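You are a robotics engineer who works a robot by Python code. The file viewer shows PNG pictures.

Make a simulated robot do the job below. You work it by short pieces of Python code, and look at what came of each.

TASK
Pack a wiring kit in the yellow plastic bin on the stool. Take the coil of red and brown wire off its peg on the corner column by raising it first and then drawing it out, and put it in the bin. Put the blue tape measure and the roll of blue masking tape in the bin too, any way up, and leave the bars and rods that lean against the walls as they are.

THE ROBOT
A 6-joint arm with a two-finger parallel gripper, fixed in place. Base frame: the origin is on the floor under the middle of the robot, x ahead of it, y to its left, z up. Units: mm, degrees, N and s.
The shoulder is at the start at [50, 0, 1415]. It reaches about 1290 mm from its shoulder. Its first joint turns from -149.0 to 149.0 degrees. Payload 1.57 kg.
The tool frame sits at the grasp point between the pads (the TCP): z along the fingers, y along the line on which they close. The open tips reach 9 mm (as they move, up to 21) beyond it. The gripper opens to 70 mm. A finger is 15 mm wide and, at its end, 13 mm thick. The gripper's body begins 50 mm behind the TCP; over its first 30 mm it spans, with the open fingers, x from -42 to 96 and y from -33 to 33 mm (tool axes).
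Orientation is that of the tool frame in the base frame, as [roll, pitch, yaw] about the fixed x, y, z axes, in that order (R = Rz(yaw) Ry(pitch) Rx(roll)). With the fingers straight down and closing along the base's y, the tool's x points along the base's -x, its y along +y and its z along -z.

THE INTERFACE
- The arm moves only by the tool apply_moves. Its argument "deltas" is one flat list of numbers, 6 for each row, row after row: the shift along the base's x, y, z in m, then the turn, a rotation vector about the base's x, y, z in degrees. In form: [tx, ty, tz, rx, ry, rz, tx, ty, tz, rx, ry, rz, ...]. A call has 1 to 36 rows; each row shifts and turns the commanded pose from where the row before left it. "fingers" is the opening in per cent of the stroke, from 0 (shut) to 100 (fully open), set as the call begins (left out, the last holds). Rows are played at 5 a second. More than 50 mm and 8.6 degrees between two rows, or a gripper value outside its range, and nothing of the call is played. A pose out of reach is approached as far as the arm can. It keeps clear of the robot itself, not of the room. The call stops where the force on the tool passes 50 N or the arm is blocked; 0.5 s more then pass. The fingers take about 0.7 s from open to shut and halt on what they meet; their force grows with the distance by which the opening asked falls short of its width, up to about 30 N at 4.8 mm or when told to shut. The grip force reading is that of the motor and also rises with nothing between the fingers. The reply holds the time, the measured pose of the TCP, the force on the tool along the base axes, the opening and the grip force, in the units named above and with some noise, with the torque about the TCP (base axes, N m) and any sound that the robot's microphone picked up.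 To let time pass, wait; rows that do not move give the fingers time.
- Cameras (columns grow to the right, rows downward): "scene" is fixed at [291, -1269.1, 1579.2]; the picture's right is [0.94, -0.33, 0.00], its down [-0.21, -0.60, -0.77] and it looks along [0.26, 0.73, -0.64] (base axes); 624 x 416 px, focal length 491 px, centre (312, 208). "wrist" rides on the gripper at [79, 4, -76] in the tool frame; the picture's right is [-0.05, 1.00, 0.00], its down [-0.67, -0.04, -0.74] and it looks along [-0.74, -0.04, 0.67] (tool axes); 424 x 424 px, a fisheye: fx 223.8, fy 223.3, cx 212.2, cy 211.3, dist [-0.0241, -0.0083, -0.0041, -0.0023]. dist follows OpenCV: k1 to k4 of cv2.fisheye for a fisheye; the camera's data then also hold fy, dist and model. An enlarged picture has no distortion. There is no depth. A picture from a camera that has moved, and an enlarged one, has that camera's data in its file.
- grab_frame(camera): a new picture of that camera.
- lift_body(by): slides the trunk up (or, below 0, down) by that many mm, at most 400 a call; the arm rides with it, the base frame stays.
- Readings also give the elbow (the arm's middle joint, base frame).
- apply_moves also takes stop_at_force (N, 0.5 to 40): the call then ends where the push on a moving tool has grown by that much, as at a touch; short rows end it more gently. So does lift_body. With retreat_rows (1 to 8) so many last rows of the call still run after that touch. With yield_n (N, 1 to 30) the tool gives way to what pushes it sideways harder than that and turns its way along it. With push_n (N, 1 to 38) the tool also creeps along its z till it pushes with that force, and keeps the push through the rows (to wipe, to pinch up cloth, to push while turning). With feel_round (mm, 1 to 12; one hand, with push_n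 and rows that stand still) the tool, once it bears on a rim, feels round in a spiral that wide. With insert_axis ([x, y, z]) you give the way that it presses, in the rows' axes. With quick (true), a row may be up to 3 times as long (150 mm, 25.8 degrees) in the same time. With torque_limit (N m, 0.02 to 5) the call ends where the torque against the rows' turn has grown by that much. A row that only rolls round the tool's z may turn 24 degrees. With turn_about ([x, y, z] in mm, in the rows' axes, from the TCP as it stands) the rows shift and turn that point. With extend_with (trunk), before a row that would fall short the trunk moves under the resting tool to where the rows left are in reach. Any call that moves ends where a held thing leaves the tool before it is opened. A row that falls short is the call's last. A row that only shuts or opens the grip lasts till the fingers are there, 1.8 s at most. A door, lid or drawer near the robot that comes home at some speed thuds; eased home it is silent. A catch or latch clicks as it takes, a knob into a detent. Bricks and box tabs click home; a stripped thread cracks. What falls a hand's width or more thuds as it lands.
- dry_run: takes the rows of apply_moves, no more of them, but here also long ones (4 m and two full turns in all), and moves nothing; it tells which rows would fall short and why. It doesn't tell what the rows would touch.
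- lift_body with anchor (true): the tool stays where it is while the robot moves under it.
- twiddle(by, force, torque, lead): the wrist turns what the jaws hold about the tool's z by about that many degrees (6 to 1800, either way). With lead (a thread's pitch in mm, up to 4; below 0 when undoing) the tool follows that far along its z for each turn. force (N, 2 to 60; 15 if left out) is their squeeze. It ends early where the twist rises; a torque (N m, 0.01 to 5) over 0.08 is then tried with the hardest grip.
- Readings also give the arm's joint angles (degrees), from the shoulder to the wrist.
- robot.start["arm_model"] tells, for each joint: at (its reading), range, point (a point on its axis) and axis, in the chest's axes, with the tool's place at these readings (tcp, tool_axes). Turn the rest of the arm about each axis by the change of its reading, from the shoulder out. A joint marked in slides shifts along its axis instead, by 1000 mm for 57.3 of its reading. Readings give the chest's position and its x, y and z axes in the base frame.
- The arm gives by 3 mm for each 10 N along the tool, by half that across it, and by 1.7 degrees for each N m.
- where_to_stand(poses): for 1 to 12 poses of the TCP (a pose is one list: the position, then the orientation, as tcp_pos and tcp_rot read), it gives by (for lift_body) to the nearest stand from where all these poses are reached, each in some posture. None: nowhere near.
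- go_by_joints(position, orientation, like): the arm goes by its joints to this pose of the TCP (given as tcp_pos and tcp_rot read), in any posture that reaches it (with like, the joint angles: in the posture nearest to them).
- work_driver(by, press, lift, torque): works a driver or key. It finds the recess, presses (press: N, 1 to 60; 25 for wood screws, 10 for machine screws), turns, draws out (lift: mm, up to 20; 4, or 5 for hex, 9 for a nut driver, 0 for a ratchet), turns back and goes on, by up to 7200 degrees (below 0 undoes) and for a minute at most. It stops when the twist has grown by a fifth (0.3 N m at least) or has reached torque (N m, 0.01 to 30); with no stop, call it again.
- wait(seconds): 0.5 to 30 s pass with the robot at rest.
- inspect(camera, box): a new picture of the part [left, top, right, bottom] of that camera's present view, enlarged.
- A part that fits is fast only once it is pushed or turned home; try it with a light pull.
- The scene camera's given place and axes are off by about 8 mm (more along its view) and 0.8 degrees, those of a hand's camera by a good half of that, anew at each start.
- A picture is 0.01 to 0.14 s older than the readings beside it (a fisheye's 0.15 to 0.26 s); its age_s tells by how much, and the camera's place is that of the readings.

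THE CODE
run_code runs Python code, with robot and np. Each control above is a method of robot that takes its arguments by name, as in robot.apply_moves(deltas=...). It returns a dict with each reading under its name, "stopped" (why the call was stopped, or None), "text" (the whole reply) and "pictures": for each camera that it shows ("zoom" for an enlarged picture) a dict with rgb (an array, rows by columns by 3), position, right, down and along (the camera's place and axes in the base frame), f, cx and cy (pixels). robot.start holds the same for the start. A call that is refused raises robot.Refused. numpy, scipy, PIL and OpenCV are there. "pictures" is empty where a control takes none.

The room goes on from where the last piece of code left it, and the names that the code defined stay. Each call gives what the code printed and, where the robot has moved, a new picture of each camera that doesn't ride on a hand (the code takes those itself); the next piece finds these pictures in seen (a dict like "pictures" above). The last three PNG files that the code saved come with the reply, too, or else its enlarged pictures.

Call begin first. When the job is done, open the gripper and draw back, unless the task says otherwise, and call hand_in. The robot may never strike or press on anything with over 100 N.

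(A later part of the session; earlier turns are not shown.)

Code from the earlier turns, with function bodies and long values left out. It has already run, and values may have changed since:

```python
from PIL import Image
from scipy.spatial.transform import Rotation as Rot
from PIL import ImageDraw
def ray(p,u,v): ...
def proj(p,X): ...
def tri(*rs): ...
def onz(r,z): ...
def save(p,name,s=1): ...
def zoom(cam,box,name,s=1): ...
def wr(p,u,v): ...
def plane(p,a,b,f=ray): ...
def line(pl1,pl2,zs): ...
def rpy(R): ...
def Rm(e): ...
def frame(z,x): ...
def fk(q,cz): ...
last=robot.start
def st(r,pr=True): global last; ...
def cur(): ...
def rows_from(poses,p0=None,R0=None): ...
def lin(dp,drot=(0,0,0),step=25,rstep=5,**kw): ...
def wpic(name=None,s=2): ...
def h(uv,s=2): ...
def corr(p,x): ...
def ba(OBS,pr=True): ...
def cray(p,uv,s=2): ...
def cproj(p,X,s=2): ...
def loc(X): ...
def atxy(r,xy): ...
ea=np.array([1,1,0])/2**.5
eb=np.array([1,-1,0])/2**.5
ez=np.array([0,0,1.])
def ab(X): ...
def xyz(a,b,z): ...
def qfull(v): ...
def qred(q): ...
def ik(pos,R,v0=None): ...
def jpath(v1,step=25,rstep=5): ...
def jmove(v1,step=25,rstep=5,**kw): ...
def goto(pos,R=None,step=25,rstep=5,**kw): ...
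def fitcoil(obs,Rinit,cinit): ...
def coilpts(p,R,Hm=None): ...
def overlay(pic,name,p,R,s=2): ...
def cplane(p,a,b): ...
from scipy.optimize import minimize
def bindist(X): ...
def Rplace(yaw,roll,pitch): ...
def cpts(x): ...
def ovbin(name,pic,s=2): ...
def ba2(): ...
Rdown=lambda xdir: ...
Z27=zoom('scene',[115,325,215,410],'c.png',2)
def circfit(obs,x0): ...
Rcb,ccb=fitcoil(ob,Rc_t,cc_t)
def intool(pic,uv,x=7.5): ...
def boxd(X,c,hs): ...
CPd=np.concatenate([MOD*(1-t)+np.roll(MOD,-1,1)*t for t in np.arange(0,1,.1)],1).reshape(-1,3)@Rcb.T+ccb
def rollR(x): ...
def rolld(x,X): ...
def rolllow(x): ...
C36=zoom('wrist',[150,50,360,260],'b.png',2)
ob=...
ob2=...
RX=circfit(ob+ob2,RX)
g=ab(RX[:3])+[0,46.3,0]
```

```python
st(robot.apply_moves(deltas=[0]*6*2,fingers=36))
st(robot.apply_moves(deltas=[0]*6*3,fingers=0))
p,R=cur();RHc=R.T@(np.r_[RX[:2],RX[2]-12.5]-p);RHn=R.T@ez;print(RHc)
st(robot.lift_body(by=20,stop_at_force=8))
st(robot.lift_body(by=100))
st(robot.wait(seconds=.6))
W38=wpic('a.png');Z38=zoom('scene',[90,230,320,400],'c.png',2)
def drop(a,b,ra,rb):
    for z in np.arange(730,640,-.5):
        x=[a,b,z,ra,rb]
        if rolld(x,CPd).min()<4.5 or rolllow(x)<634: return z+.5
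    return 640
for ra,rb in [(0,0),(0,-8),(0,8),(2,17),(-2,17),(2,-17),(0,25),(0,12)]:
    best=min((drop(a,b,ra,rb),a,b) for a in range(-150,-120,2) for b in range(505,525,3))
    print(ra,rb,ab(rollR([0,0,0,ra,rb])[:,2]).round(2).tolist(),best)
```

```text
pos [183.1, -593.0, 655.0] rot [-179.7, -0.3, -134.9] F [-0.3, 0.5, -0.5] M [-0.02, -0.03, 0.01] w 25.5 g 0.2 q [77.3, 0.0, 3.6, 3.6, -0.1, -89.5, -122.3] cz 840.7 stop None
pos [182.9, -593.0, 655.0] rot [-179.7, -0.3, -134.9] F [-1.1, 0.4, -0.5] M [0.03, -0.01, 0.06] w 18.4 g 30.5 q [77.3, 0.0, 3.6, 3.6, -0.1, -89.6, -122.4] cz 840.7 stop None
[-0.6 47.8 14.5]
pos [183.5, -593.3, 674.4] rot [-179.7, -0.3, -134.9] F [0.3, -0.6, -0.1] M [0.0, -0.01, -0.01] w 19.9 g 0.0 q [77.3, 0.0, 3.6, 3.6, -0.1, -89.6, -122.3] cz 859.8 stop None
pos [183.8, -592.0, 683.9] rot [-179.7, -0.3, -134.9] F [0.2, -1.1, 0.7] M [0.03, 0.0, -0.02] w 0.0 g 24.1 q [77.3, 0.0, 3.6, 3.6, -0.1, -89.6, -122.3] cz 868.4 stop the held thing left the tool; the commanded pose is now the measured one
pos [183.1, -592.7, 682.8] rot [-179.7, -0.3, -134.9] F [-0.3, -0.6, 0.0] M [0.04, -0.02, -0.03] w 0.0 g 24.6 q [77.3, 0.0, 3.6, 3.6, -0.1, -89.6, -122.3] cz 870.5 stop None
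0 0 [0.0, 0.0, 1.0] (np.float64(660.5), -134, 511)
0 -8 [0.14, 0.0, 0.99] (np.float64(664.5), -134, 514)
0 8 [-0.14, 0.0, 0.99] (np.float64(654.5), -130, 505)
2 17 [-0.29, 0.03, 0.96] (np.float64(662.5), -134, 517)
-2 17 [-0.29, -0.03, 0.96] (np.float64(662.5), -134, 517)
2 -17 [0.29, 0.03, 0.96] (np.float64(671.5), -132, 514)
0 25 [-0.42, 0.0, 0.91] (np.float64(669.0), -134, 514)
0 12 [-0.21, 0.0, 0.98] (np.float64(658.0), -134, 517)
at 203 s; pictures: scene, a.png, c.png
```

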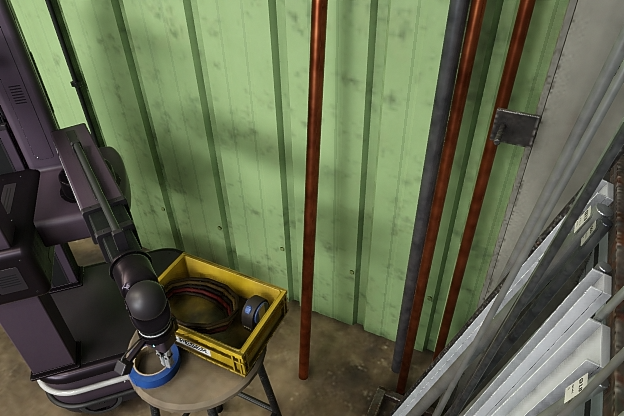

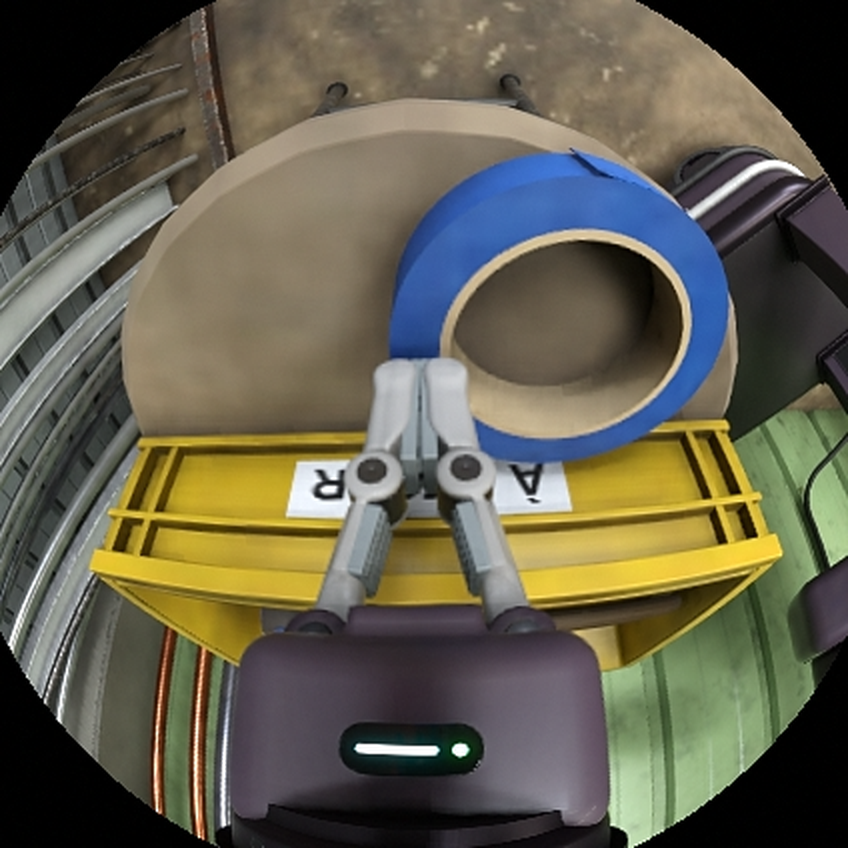

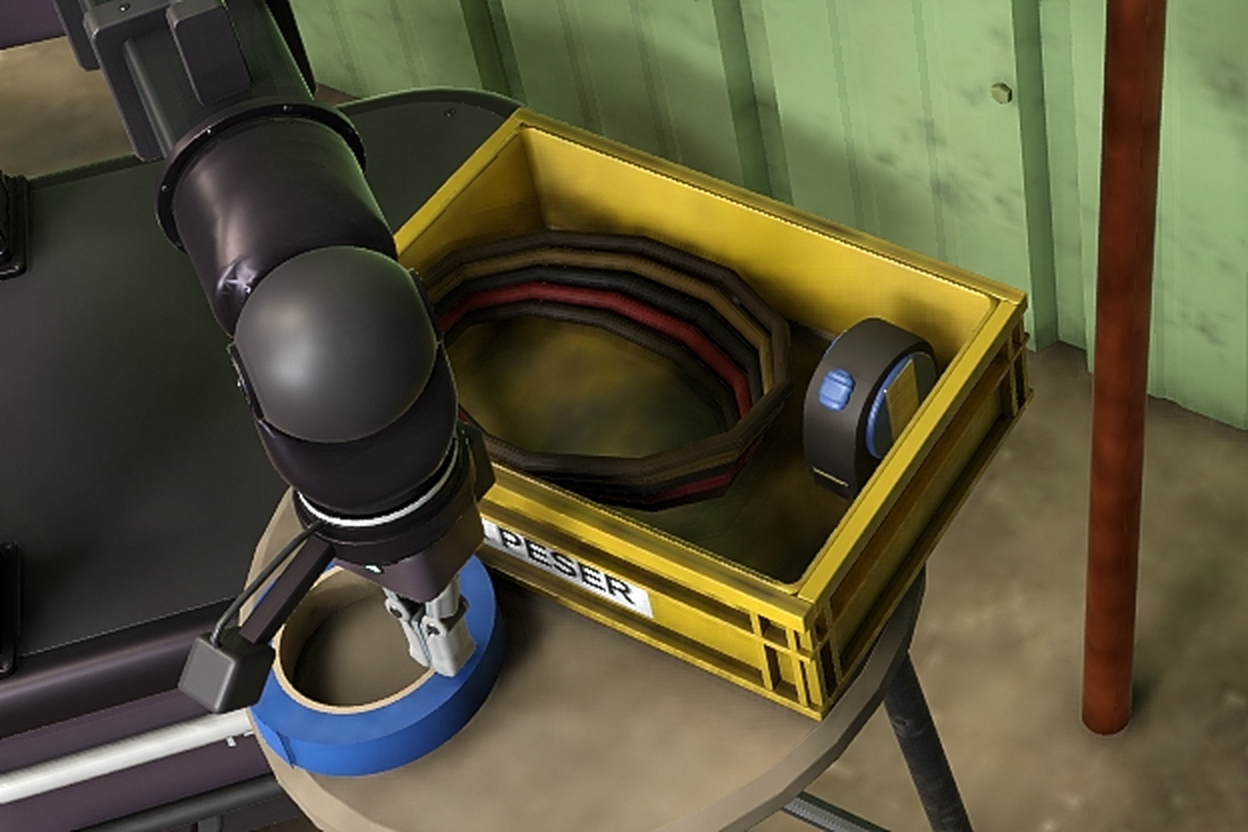

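```python
print(last['text'])
st(robot.apply_moves(deltas=[0]*6*3,fingers=55))
W39=wpic()
C39=zoom('wrist',[150,50,380,280],'b.png',2)
Z39=zoom('scene',[115,325,215,410],'c.png',2)
def ovroll(name,pic,RX):
    im=Image.open(name);d=ImageDraw.Draw(im)
    for r_ in RX[3:]:
        for t in np.linspace(0,6.283,36):
            u,v=cproj(pic,[RX[0]+r_*np.cos(t),RX[1]+r_*np.sin(t),RX[2]]);d.ellipse([u-2,v-2,u+2,v+2],fill='red')
    im.save(name)
ovroll('b.png',C39,RX);ovroll('c.png',Z39,RX)
```

```text
t: 202.8
tcp_pos: [183.1, -592.7, 682.8]
tcp_rot: [-179.7, -0.3, -134.9]
ft_force: [-0.3, -0.6, 0.0]
mean force: [0.0, -0.44, -0.08]
moment: [0.04, -0.02, -0.03]
width: 0.0
grip_force: 24.6
joint angles: [77.3, 0.0, 3.6, 3.6, -0.1, -89.6, -122.3]
elbow: [163.0, -494.0, 868.0]
trunk travel left (down, up): [-365.0, 605.0]
chest position: [-0.8, 1.5, 870.5]
chest axes: [[1.0, 0.0, 0.0002], [0.0, 1.0, 0.0], [-0.0002, 0.0, 1.0]]
pos [182.9, -592.7, 683.1] rot [-179.7, -0.3, -134.9] F [-0.4, -0.1, 0.2] M [0.05, 0.01, -0.01] w 39.0 g 0.1 q [77.3, 0.0, 3.6, 3.6, -0.1, -89.5, -122.4] cz 870.8 stop None
at 205 s; pictures: scene, b.png, c.png
```

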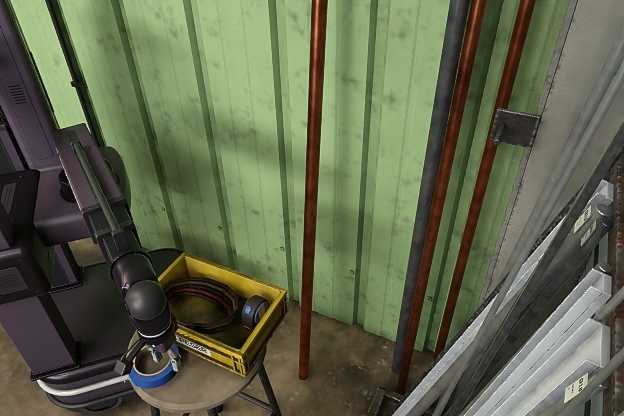

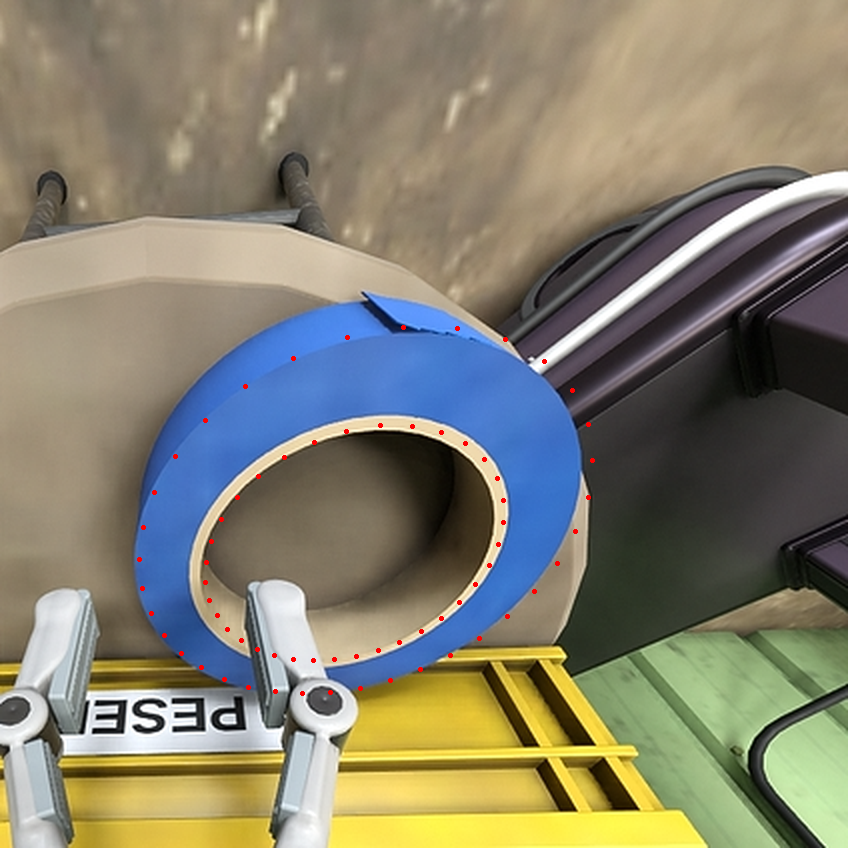

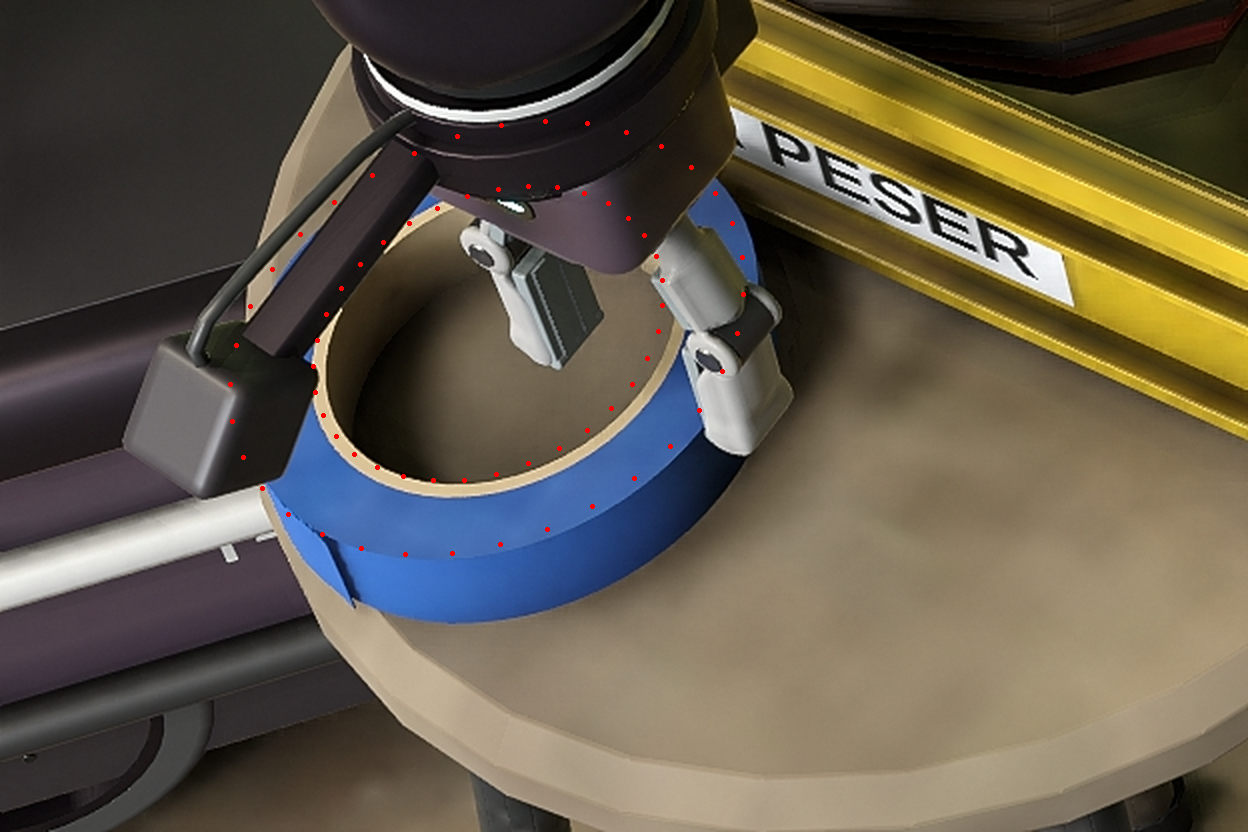

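```python
st(robot.lift_body(by=652-cur()[0][2],stop_at_force=4));print(ab(cur()[0]))
st(robot.apply_moves(deltas=[0]*6*4,fingers=0))
for i in range(2): st(robot.wait(seconds=.8))
W40=wpic('a.png');C40=zoom('wrist',[160,140,280,280],'b.png',2);Z40=zoom('scene',[115,325,215,410],'c.png',2)
```

```text
pos [182.9, -591.7, 652.8] rot [-179.7, -0.3, -134.9] F [0.0, -0.5, -0.1] M [0.01, 0.01, 0.04] w 39.0 g 0.0 q [77.3, 0.0, 3.6, 3.6, -0.1, -89.5, -122.4] cz 839.1 stop None
[-289.1  547.7  652.8]
pos [184.5, -591.6, 653.7] rot [-179.6, -0.3, -134.8] F [0.3, -0.3, 1.2] M [0.01, -0.03, 0.04] w 18.7 g 29.6 q [77.2, 0.0, 3.6, 3.6, -0.1, -89.5, -122.3] cz 839.2 stop None
pos [184.5, -591.6, 653.7] rot [-179.6, -0.3, -134.8] F [0.6, -0.2, 1.8] M [0.01, 0.03, 0.01] w 18.7 g 30.1 q [77.2, 0.0, 3.6, 3.6, -0.1, -89.5, -122.3] cz 839.2 stop None
pos [184.5, -591.6, 653.7] rot [-179.6, -0.3, -134.8] F [-0.4, -0.4, 0.7] M [-0.04, -0.02, 0.02] w 18.7 g 30.3 q [77.2, 0.0, 3.6, 3.6, -0.1, -89.5, -122.3] cz 839.2 stop None
at 211 s; pictures: scene, a.png, b.png, c.png
```

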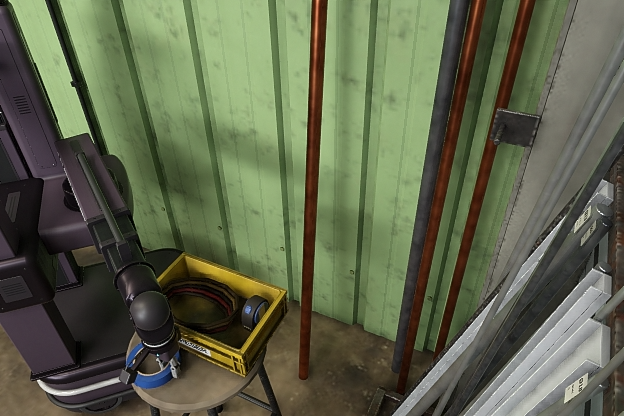

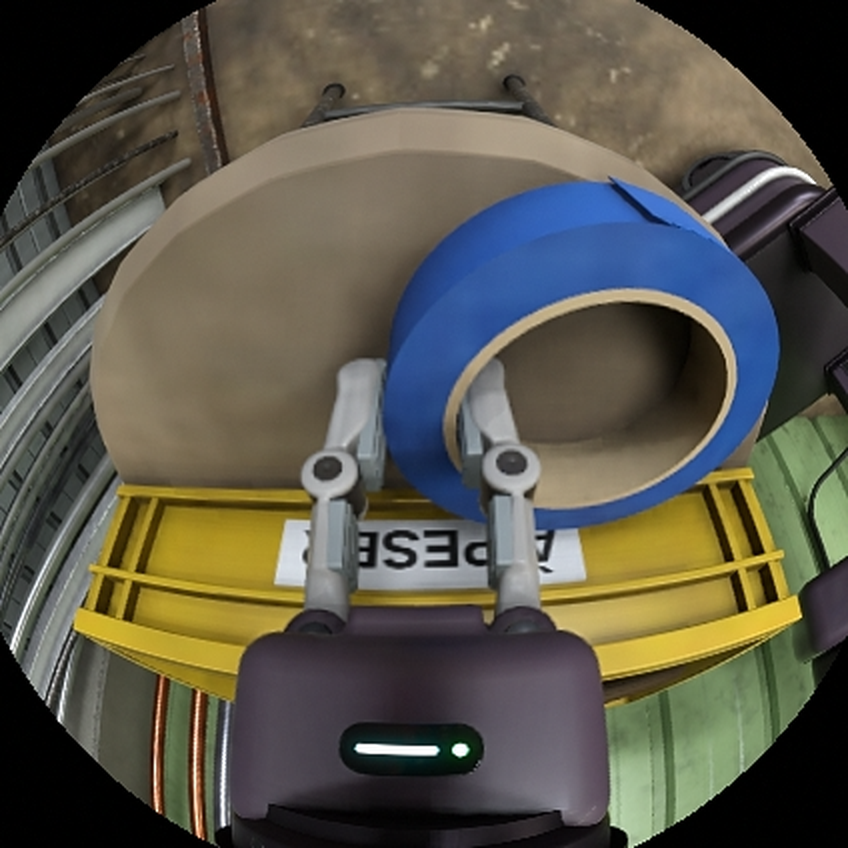

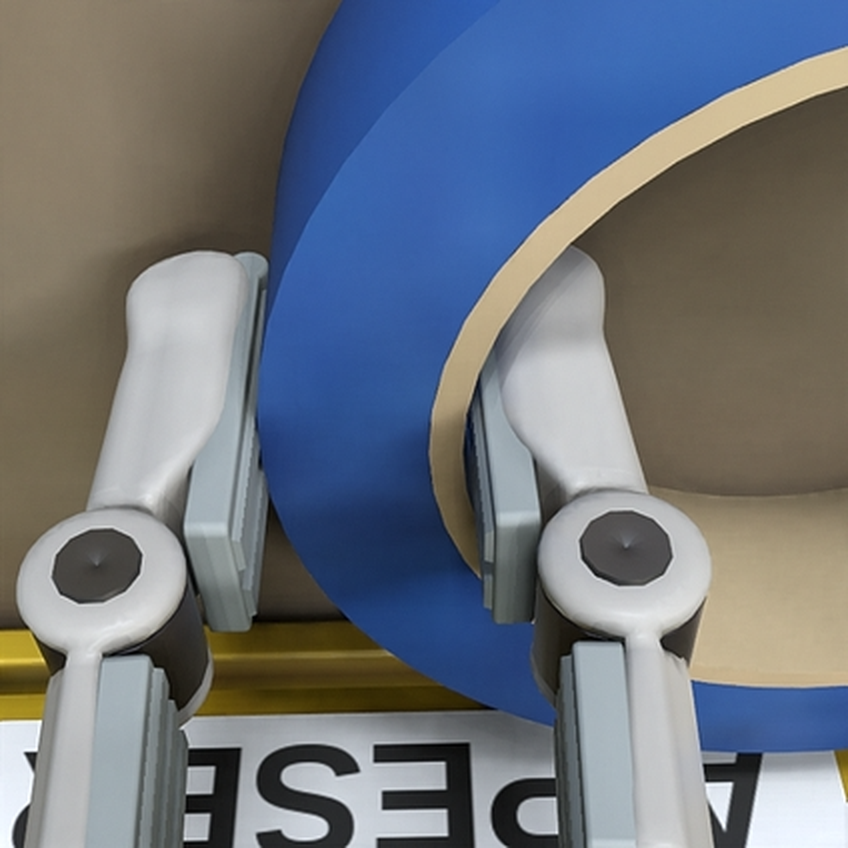

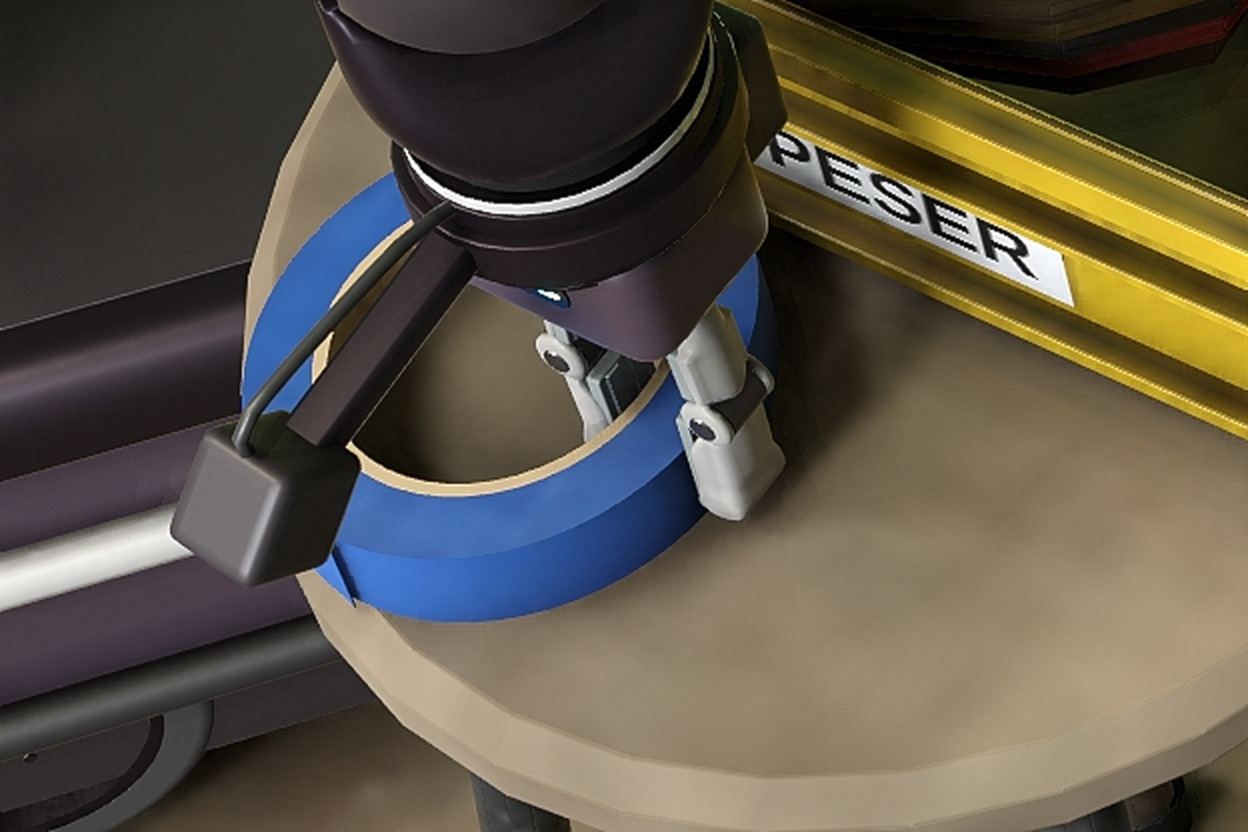

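```python
p,R=cur();RHc=R.T@(np.r_[RX[:2],RX[2]-12.5]+2*eb-p);print(RHc)
st(robot.lift_body(by=8));st(robot.wait(seconds=1));print(last['text'].split('\n')[4])
W41=wpic('a.png');Z41=zoom('scene',[115,325,215,410],'c.png',2)
```

```text
[ 1.4 46.  13.1]
pos [183.3, -591.3, 661.0] rot [-179.6, -0.3, -134.8] F [-0.1, -0.5, -0.1] M [-0.06, -0.03, -0.03] w 18.2 g 29.5 q [77.3, 0.0, 3.6, 3.6, 0.0, -89.5, -122.3] cz 846.0 stop None
pos [183.3, -591.3, 660.9] rot [-179.6, -0.3, -134.8] F [0.9, 0.1, -1.8] M [-0.04, -0.04, 0.01] w 18.2 g 29.9 q [77.3, 0.0, 3.6, 3.6, 0.0, -89.5, -122.3] cz 845.9 stop None
mean force: [0.1, 0.31, -0.82]
at 213 s; pictures: scene, a.png, c.png
```

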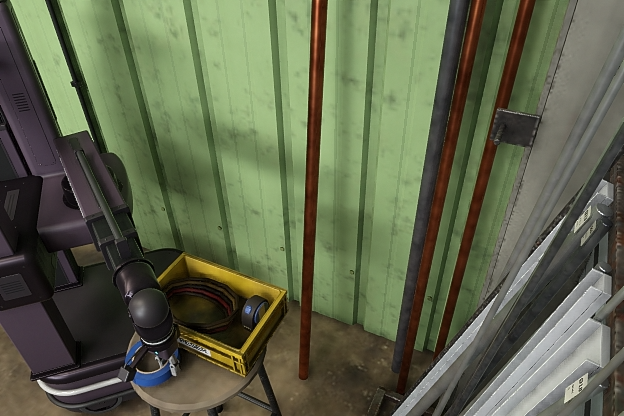

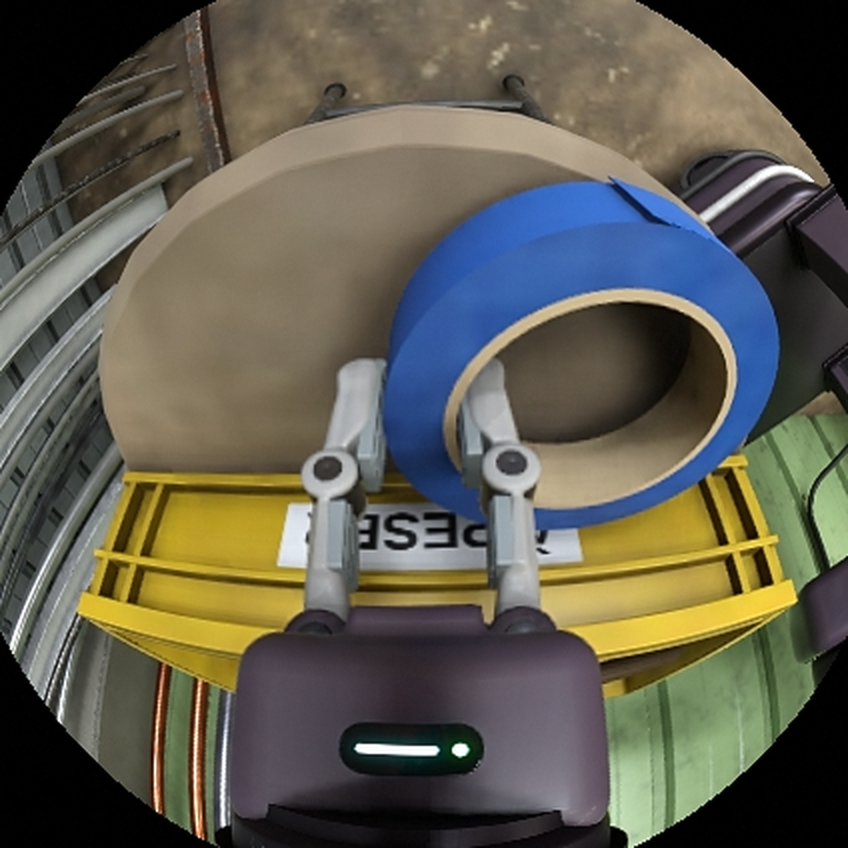

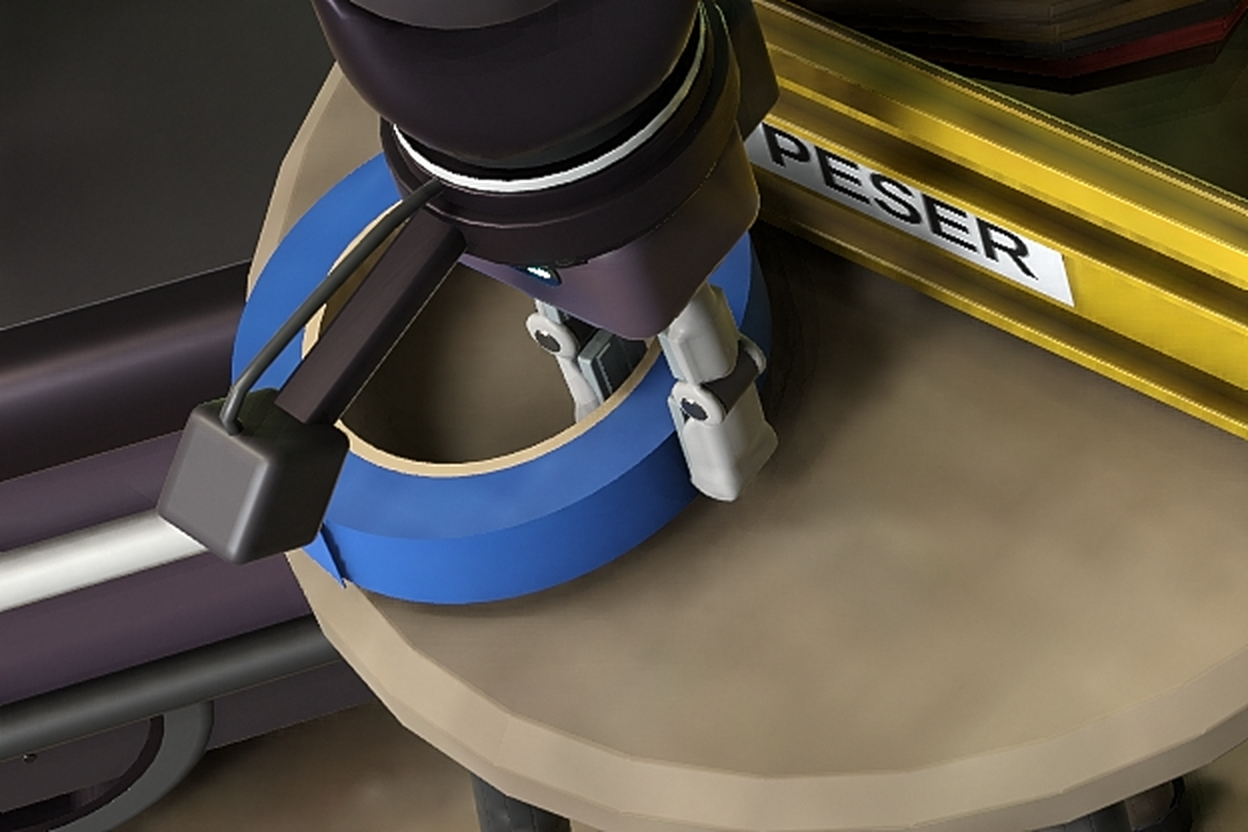

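```python
st(robot.lift_body(by=110))
for rb in (0,4,8,12):
    print(rb)
    for b in (504,510,516): print('  ',b,[float(drop(a,b,0,rb)) for a in range(-138,-119,2)])
ydir=eb*np.cos(np.radians(13))-ea*np.sin(np.radians(13))
Ryaw=frame([0,0,-1],np.cross(-ydir,[0,0,-1]));print(ab(Ryaw[:,0]),ab(Ryaw[:,1]))
RR=Rot.from_rotvec(np.radians(6)*eb).as_matrix()@Ryaw
ptgt=xyz(-129,509,660)-RR@RHc;print(ab(ptgt),ik(ptgt,RR))
L=(CPd-ptgt)@RR
print('finger clearance',boxd(L,np.array([0,0,0]),np.array([7.5,15+13,21])).min()-4.5,boxd(L,np.array([0,0,-22]),np.array([7.5,15+18,8])).min()-4.5)
goto(ptgt,RR,step=12,rstep=3)
goto(ptgt,RR,step=12,rstep=3)
st(robot.lift_body(by=722-cur()[0][2]))
W42=wpic('a.png');Z42=zoom('scene',[120,230,300,380],'c.png',2)
```

```text
pos [183.1, -591.5, 771.6] rot [-179.6, -0.3, -134.8] F [-0.3, -0.1, -0.9] M [-0.02, -0.03, -0.02] w 18.2 g 29.6 q [77.3, 0.0, 3.6, 3.6, 0.0, -89.5, -122.4] cz 957.2 stop None
0
   504 [697.0, 689.5, 688.5, 687.0, 662.0, 662.0, 663.5, 666.0, 667.0, 667.5]
   510 [690.0, 689.0, 686.5, 661.5, 662.0, 663.0, 663.5, 666.0, 667.0, 667.0]
   516 [690.0, 688.0, 662.0, 663.0, 663.5, 664.0, 664.5, 666.5, 668.0, 668.5]
4
   504 [699.5, 693.0, 691.5, 686.0, 658.5, 659.5, 661.0, 663.0, 663.5, 665.0]
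   510 [693.5, 691.5, 680.0, 658.0, 659.5, 660.0, 661.0, 662.5, 663.0, 664.0]
   516 [693.0, 682.0, 659.0, 660.0, 661.0, 661.5, 662.0, 664.0, 665.0, 666.0]
8
   504 [697.0, 696.0, 693.5, 681.5, 667.5, 656.5, 658.0, 659.0, 660.0, 662.0]
   510 [696.0, 693.0, 679.0, 655.0, 656.5, 657.5, 658.0, 659.0, 659.5, 661.0]
   516 [694.5, 680.5, 656.5, 657.5, 658.5, 659.0, 659.5, 661.0, 662.5, 663.5]
12
   504 [699.5, 698.0, 691.0, 681.5, 672.0, 658.0, 658.0, 658.0, 658.0, 659.0]
   510 [697.5, 689.5, 680.0, 658.0, 658.0, 658.0, 658.0, 658.0, 658.0, 658.5]
   516 [691.0, 681.5, 658.0, 658.0, 658.0, 658.0, 658.0, 658.5, 659.5, 660.5]
[-1.  -0.2  0. ] [ 0.2 -1.   0. ]
[-139.3  554.1  672.1] (array([ 65.5,   2.1,   5.6, -92.1, -97.4]), np.float64(857.0918369058257), np.float64(5.778267111400962e-12))
finger clearance 8.152054941673228 15.420254293119115
pos [294.2, -489.8, 771.3] rot [178.6, 5.7, -148.3] F [-0.8, -0.1, -0.6] M [-0.04, -0.03, -0.03] w 18.2 g 29.1 q [65.4, 0.0, 2.1, 2.1, 5.5, -92.1, -97.1] cz 955.4 stop None
ab [-138.3  554.4  771.3]
pos [294.6, -490.0, 772.2] rot [178.6, 5.7, -148.3] F [-0.1, -0.4, -1.7] M [-0.02, 0.01, 0.03] w 18.2 g 29.8 q [65.5, 0.0, 2.1, 2.1, 5.5, -92.1, -97.2] cz 957.3 stop None
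ab [-138.2  554.8  772.2]
pos [292.9, -490.6, 722.6] rot [178.6, 5.7, -148.3] F [-0.1, 0.5, -1.0] M [0.0, -0.01, 0.03] w 18.2 g 29.6 q [65.5, 0.0, 2.1, 2.1, 5.5, -92.1, -97.2] cz 907.9 stop None
at 221 s; pictures: scene, a.png, c.png
```

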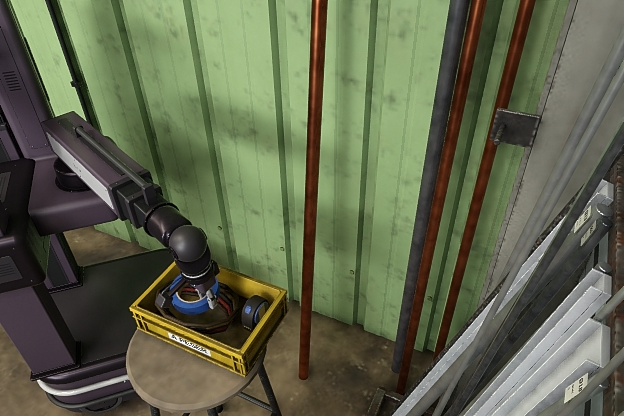

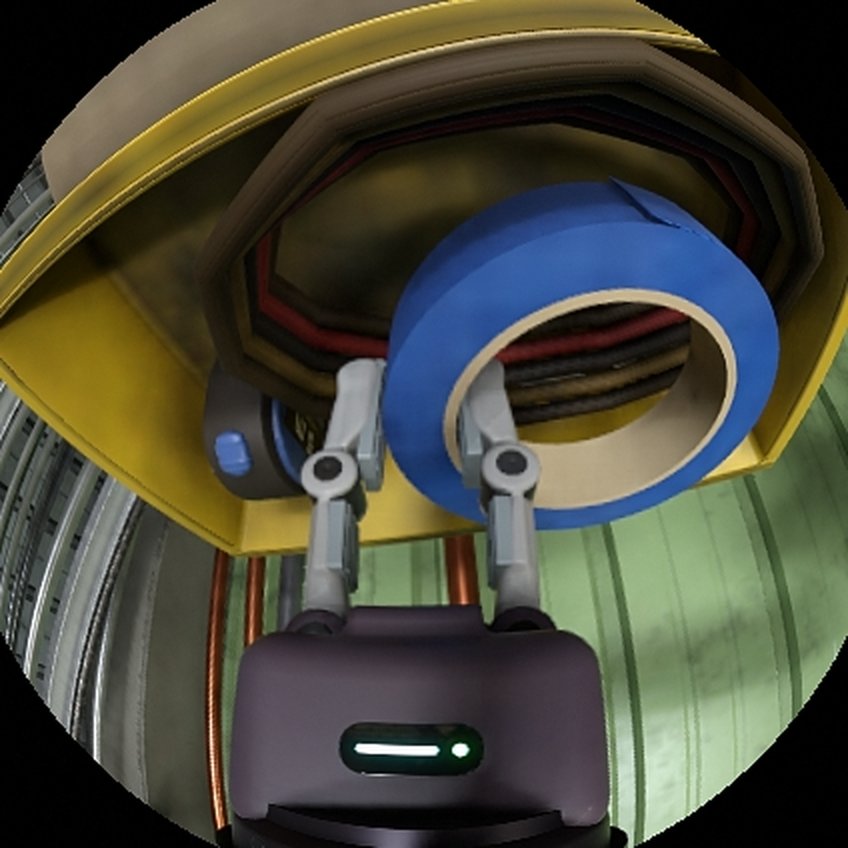

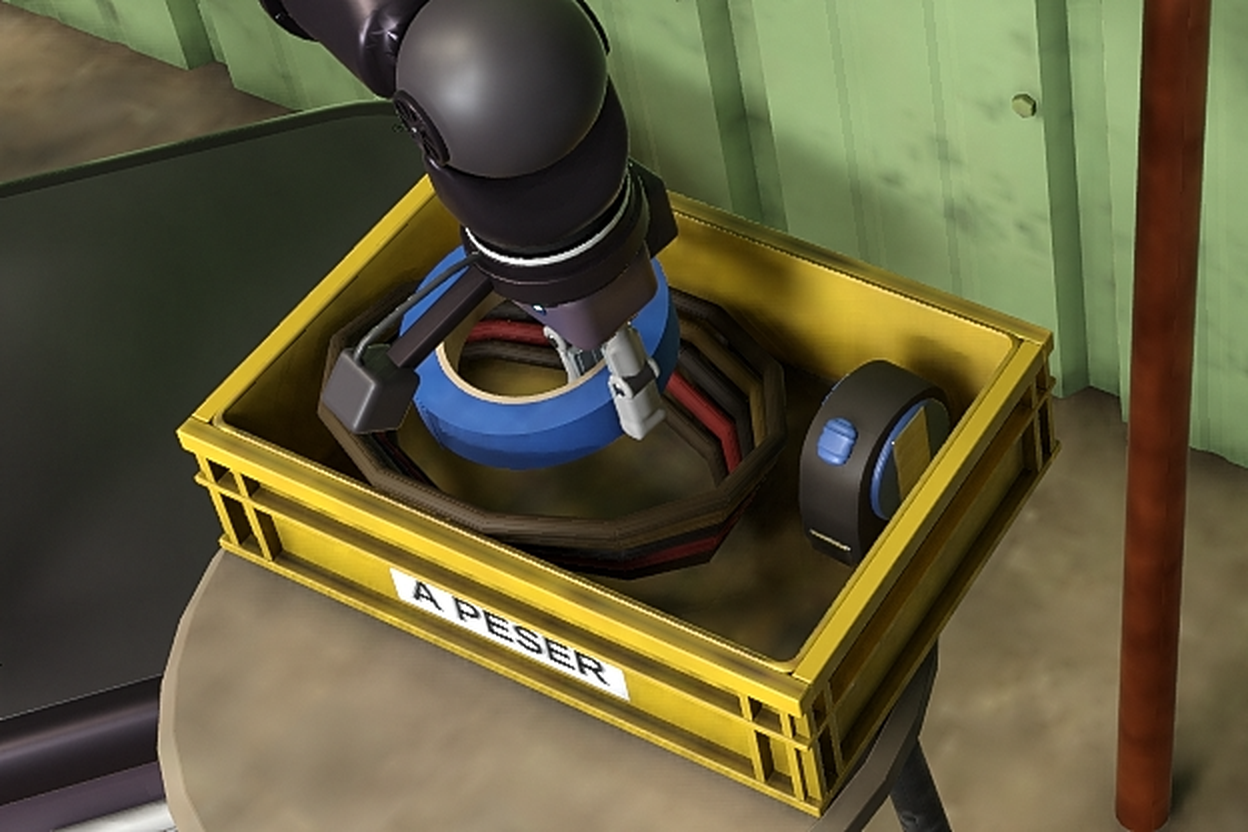

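```python
RR=Rot.from_rotvec(np.radians(3.5)*eb).as_matrix()@Ryaw
ptgt=xyz(-127.5,510,661)-RR@RHc;print(ab(ptgt))
goto(ptgt,RR,step=5,rstep=2)
st(robot.lift_body(by=684-cur()[0][2],stop_at_force=3))
p,R=cur();print(ab(p+R@RHc))
W43=wpic('a.png')
if not last['stopped']:
    st(robot.lift_body(by=-16,stop_at_force=3))
p,R=cur();print(ab(p+R@RHc))
W44=wpic('b.png');Z44=zoom('scene',[120,230,300,380],'c.png',2)
```

```text
[-137.3  555.1  673.5]
pos [295.5, -490.0, 722.0] rot [179.3, 3.9, -147.8] F [-0.3, -0.3, -1.7] M [-0.06, 0.01, -0.01] w 18.2 g 29.7 q [64.5, 0.0, 2.1, 2.1, 3.6, -91.2, -96.9] cz 906.7 stop None
ab [-137.5  555.4  722. ]
pos [294.8, -490.4, 683.4] rot [179.2, 3.9, -147.8] F [1.5, -0.1, -1.6] M [-0.05, -0.06, 0.0] w 18.2 g 29.2 q [64.7, 0.0, 2.1, 2.1, 3.7, -91.2, -97.0] cz 868.1 stop None
[-128.6  510.1  670.9]
pos [294.6, -489.8, 673.3] rot [179.3, 3.8, -147.7] F [-0.4, 0.9, -1.3] M [-0.02, -0.03, 0.03] w 18.2 g 30.1 q [64.6, 0.0, 2.0, 2.0, 3.7, -91.2, -96.9] cz 858.1 stop the force on the tool changed by as much as was asked; the commanded pose is now the measured one
[-128.4  509.5  660.7]
at 227 s; pictures: scene, a.png, b.png, c.png
```

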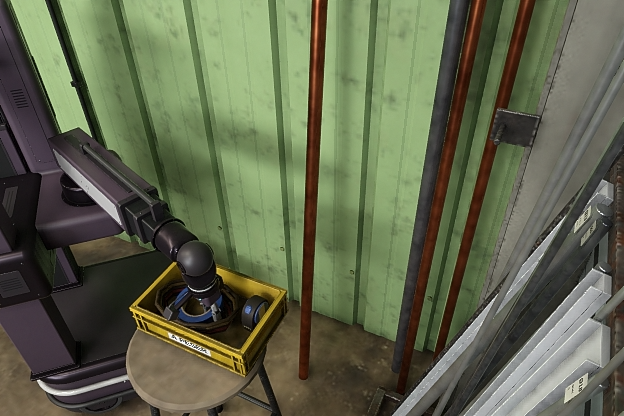

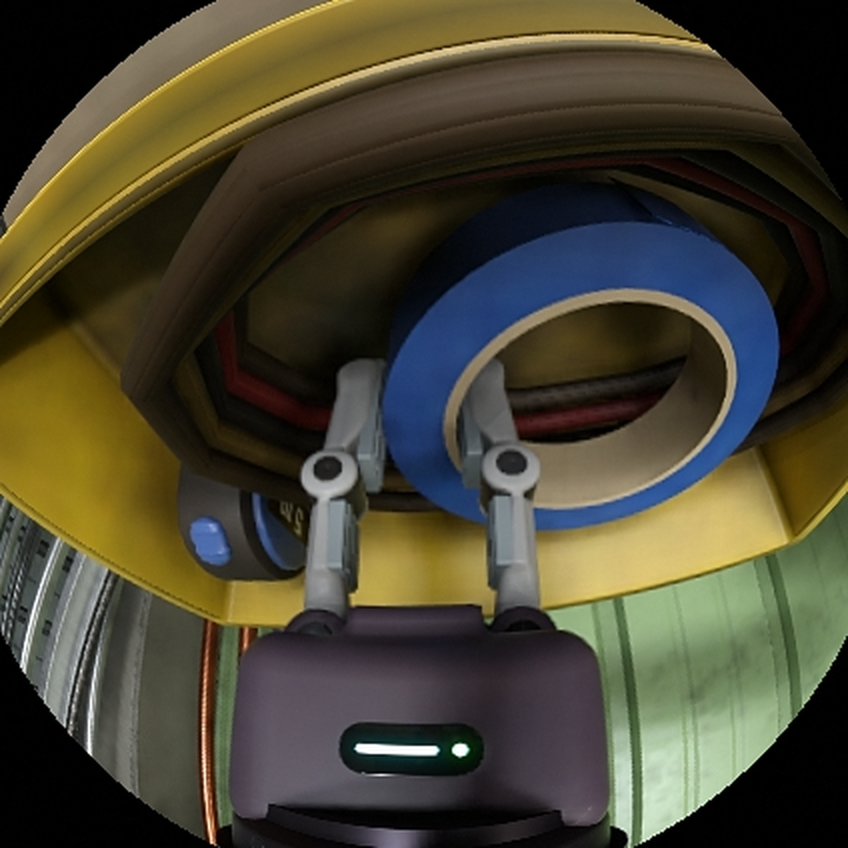

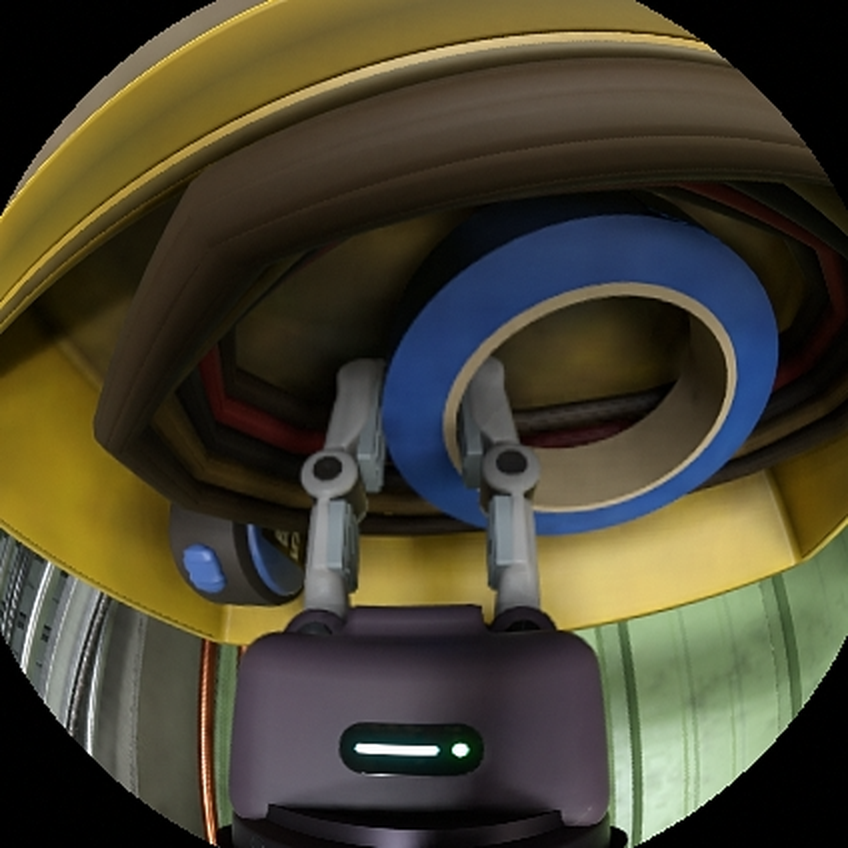

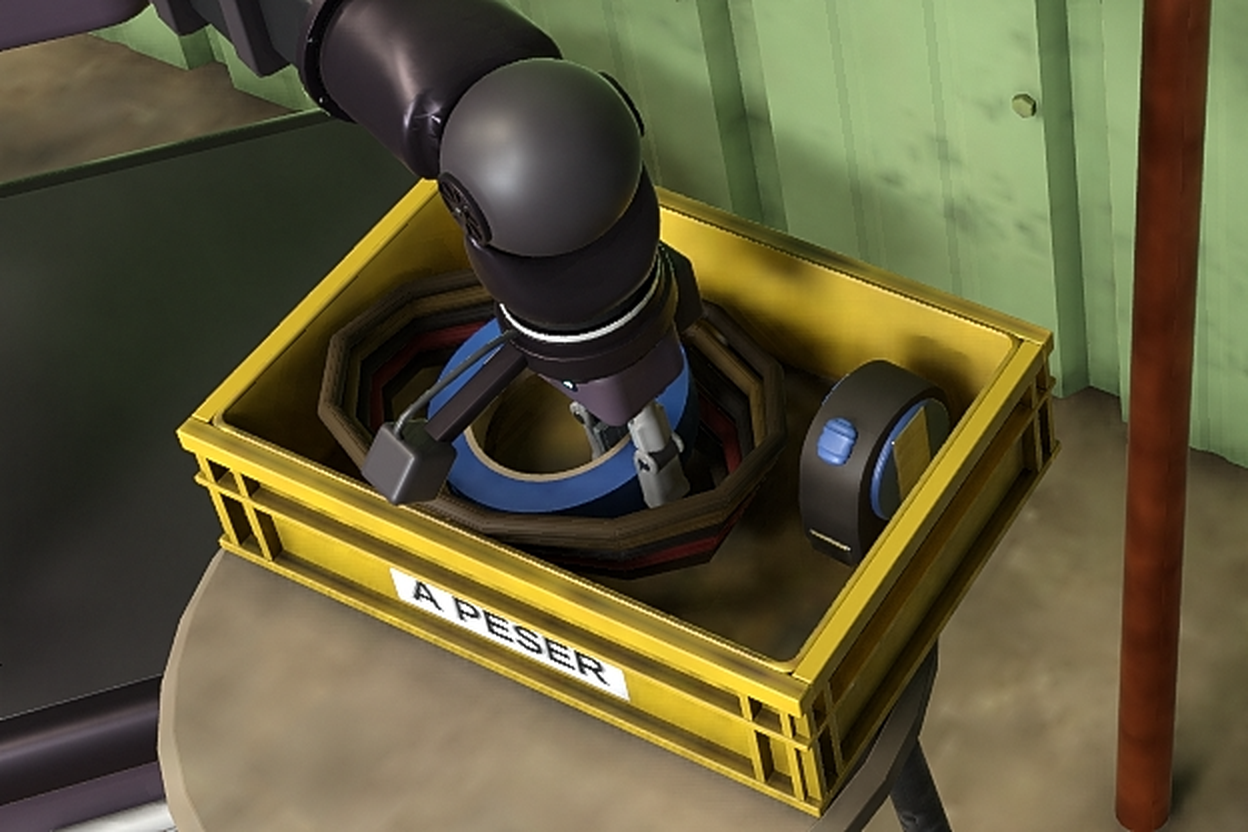

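```python
st(robot.apply_moves(deltas=[0]*6*3,fingers=33))
st(robot.apply_moves(deltas=[0]*6*3,fingers=44))
st(robot.wait(seconds=1));print(last['text'])
W45=wpic('a.png')
st(robot.lift_body(by=45,stop_at_force=3))
W46=wpic('b.png');Z46=zoom('scene',[120,230,300,380],'c.png',2)
```

```text
pos [294.5, -489.9, 673.2] rot [179.3, 3.8, -147.7] F [-0.4, -0.9, -0.5] M [-0.02, -0.03, 0.03] w 22.8 g 0.1 q [64.6, 0.0, 2.1, 2.0, 3.7, -91.2, -96.9] cz 858.0 stop None
pos [294.3, -489.8, 673.2] rot [179.3, 3.8, -147.7] F [-0.7, -0.5, 0.0] M [-0.02, 0.03, -0.01] w 30.8 g 0.2 q [64.6, 0.0, 2.0, 2.0, 3.7, -91.2, -97.0] cz 858.0 stop None
pos [294.3, -489.8, 673.2] rot [179.3, 3.8, -147.7] F [0.8, -0.3, 0.2] M [-0.01, 0.03, -0.01] w 30.8 g 0.0 q [64.6, 0.0, 2.0, 2.0, 3.7, -91.2, -97.0] cz 858.0 stop None
t: 229.9
tcp_pos: [294.3, -489.8, 673.2]
tcp_rot: [179.3, 3.8, -147.7]
ft_force: [0.8, -0.3, 0.2]
mean force: [0.06, 0.33, 0.15]
moment: [-0.01, 0.03, -0.01]
width: 30.8
grip_force: 0.0
joint angles: [64.6, 0.0, 2.0, 2.0, 3.7, -91.2, -97.0]
elbow: [242.7, -404.6, 862.4]
trunk travel left (down, up): [-352.0, 618.0]
chest position: [0.3, -0.4, 858.0]
chest axes: [[1.0, 0.0, 0.0002], [0.0, 1.0, 0.0], [-0.0002, 0.0, 1.0]]
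pos [295.1, -488.6, 716.3] rot [179.3, 3.8, -147.7] F [0.4, 0.6, 1.0] M [0.0, 0.02, 0.03] w 30.8 g 0.2 q [64.6, 0.0, 2.0, 2.0, 3.7, -91.2, -96.9] cz 902.4 stop None
at 234 s; pictures: scene, a.png, b.png, c.png
```

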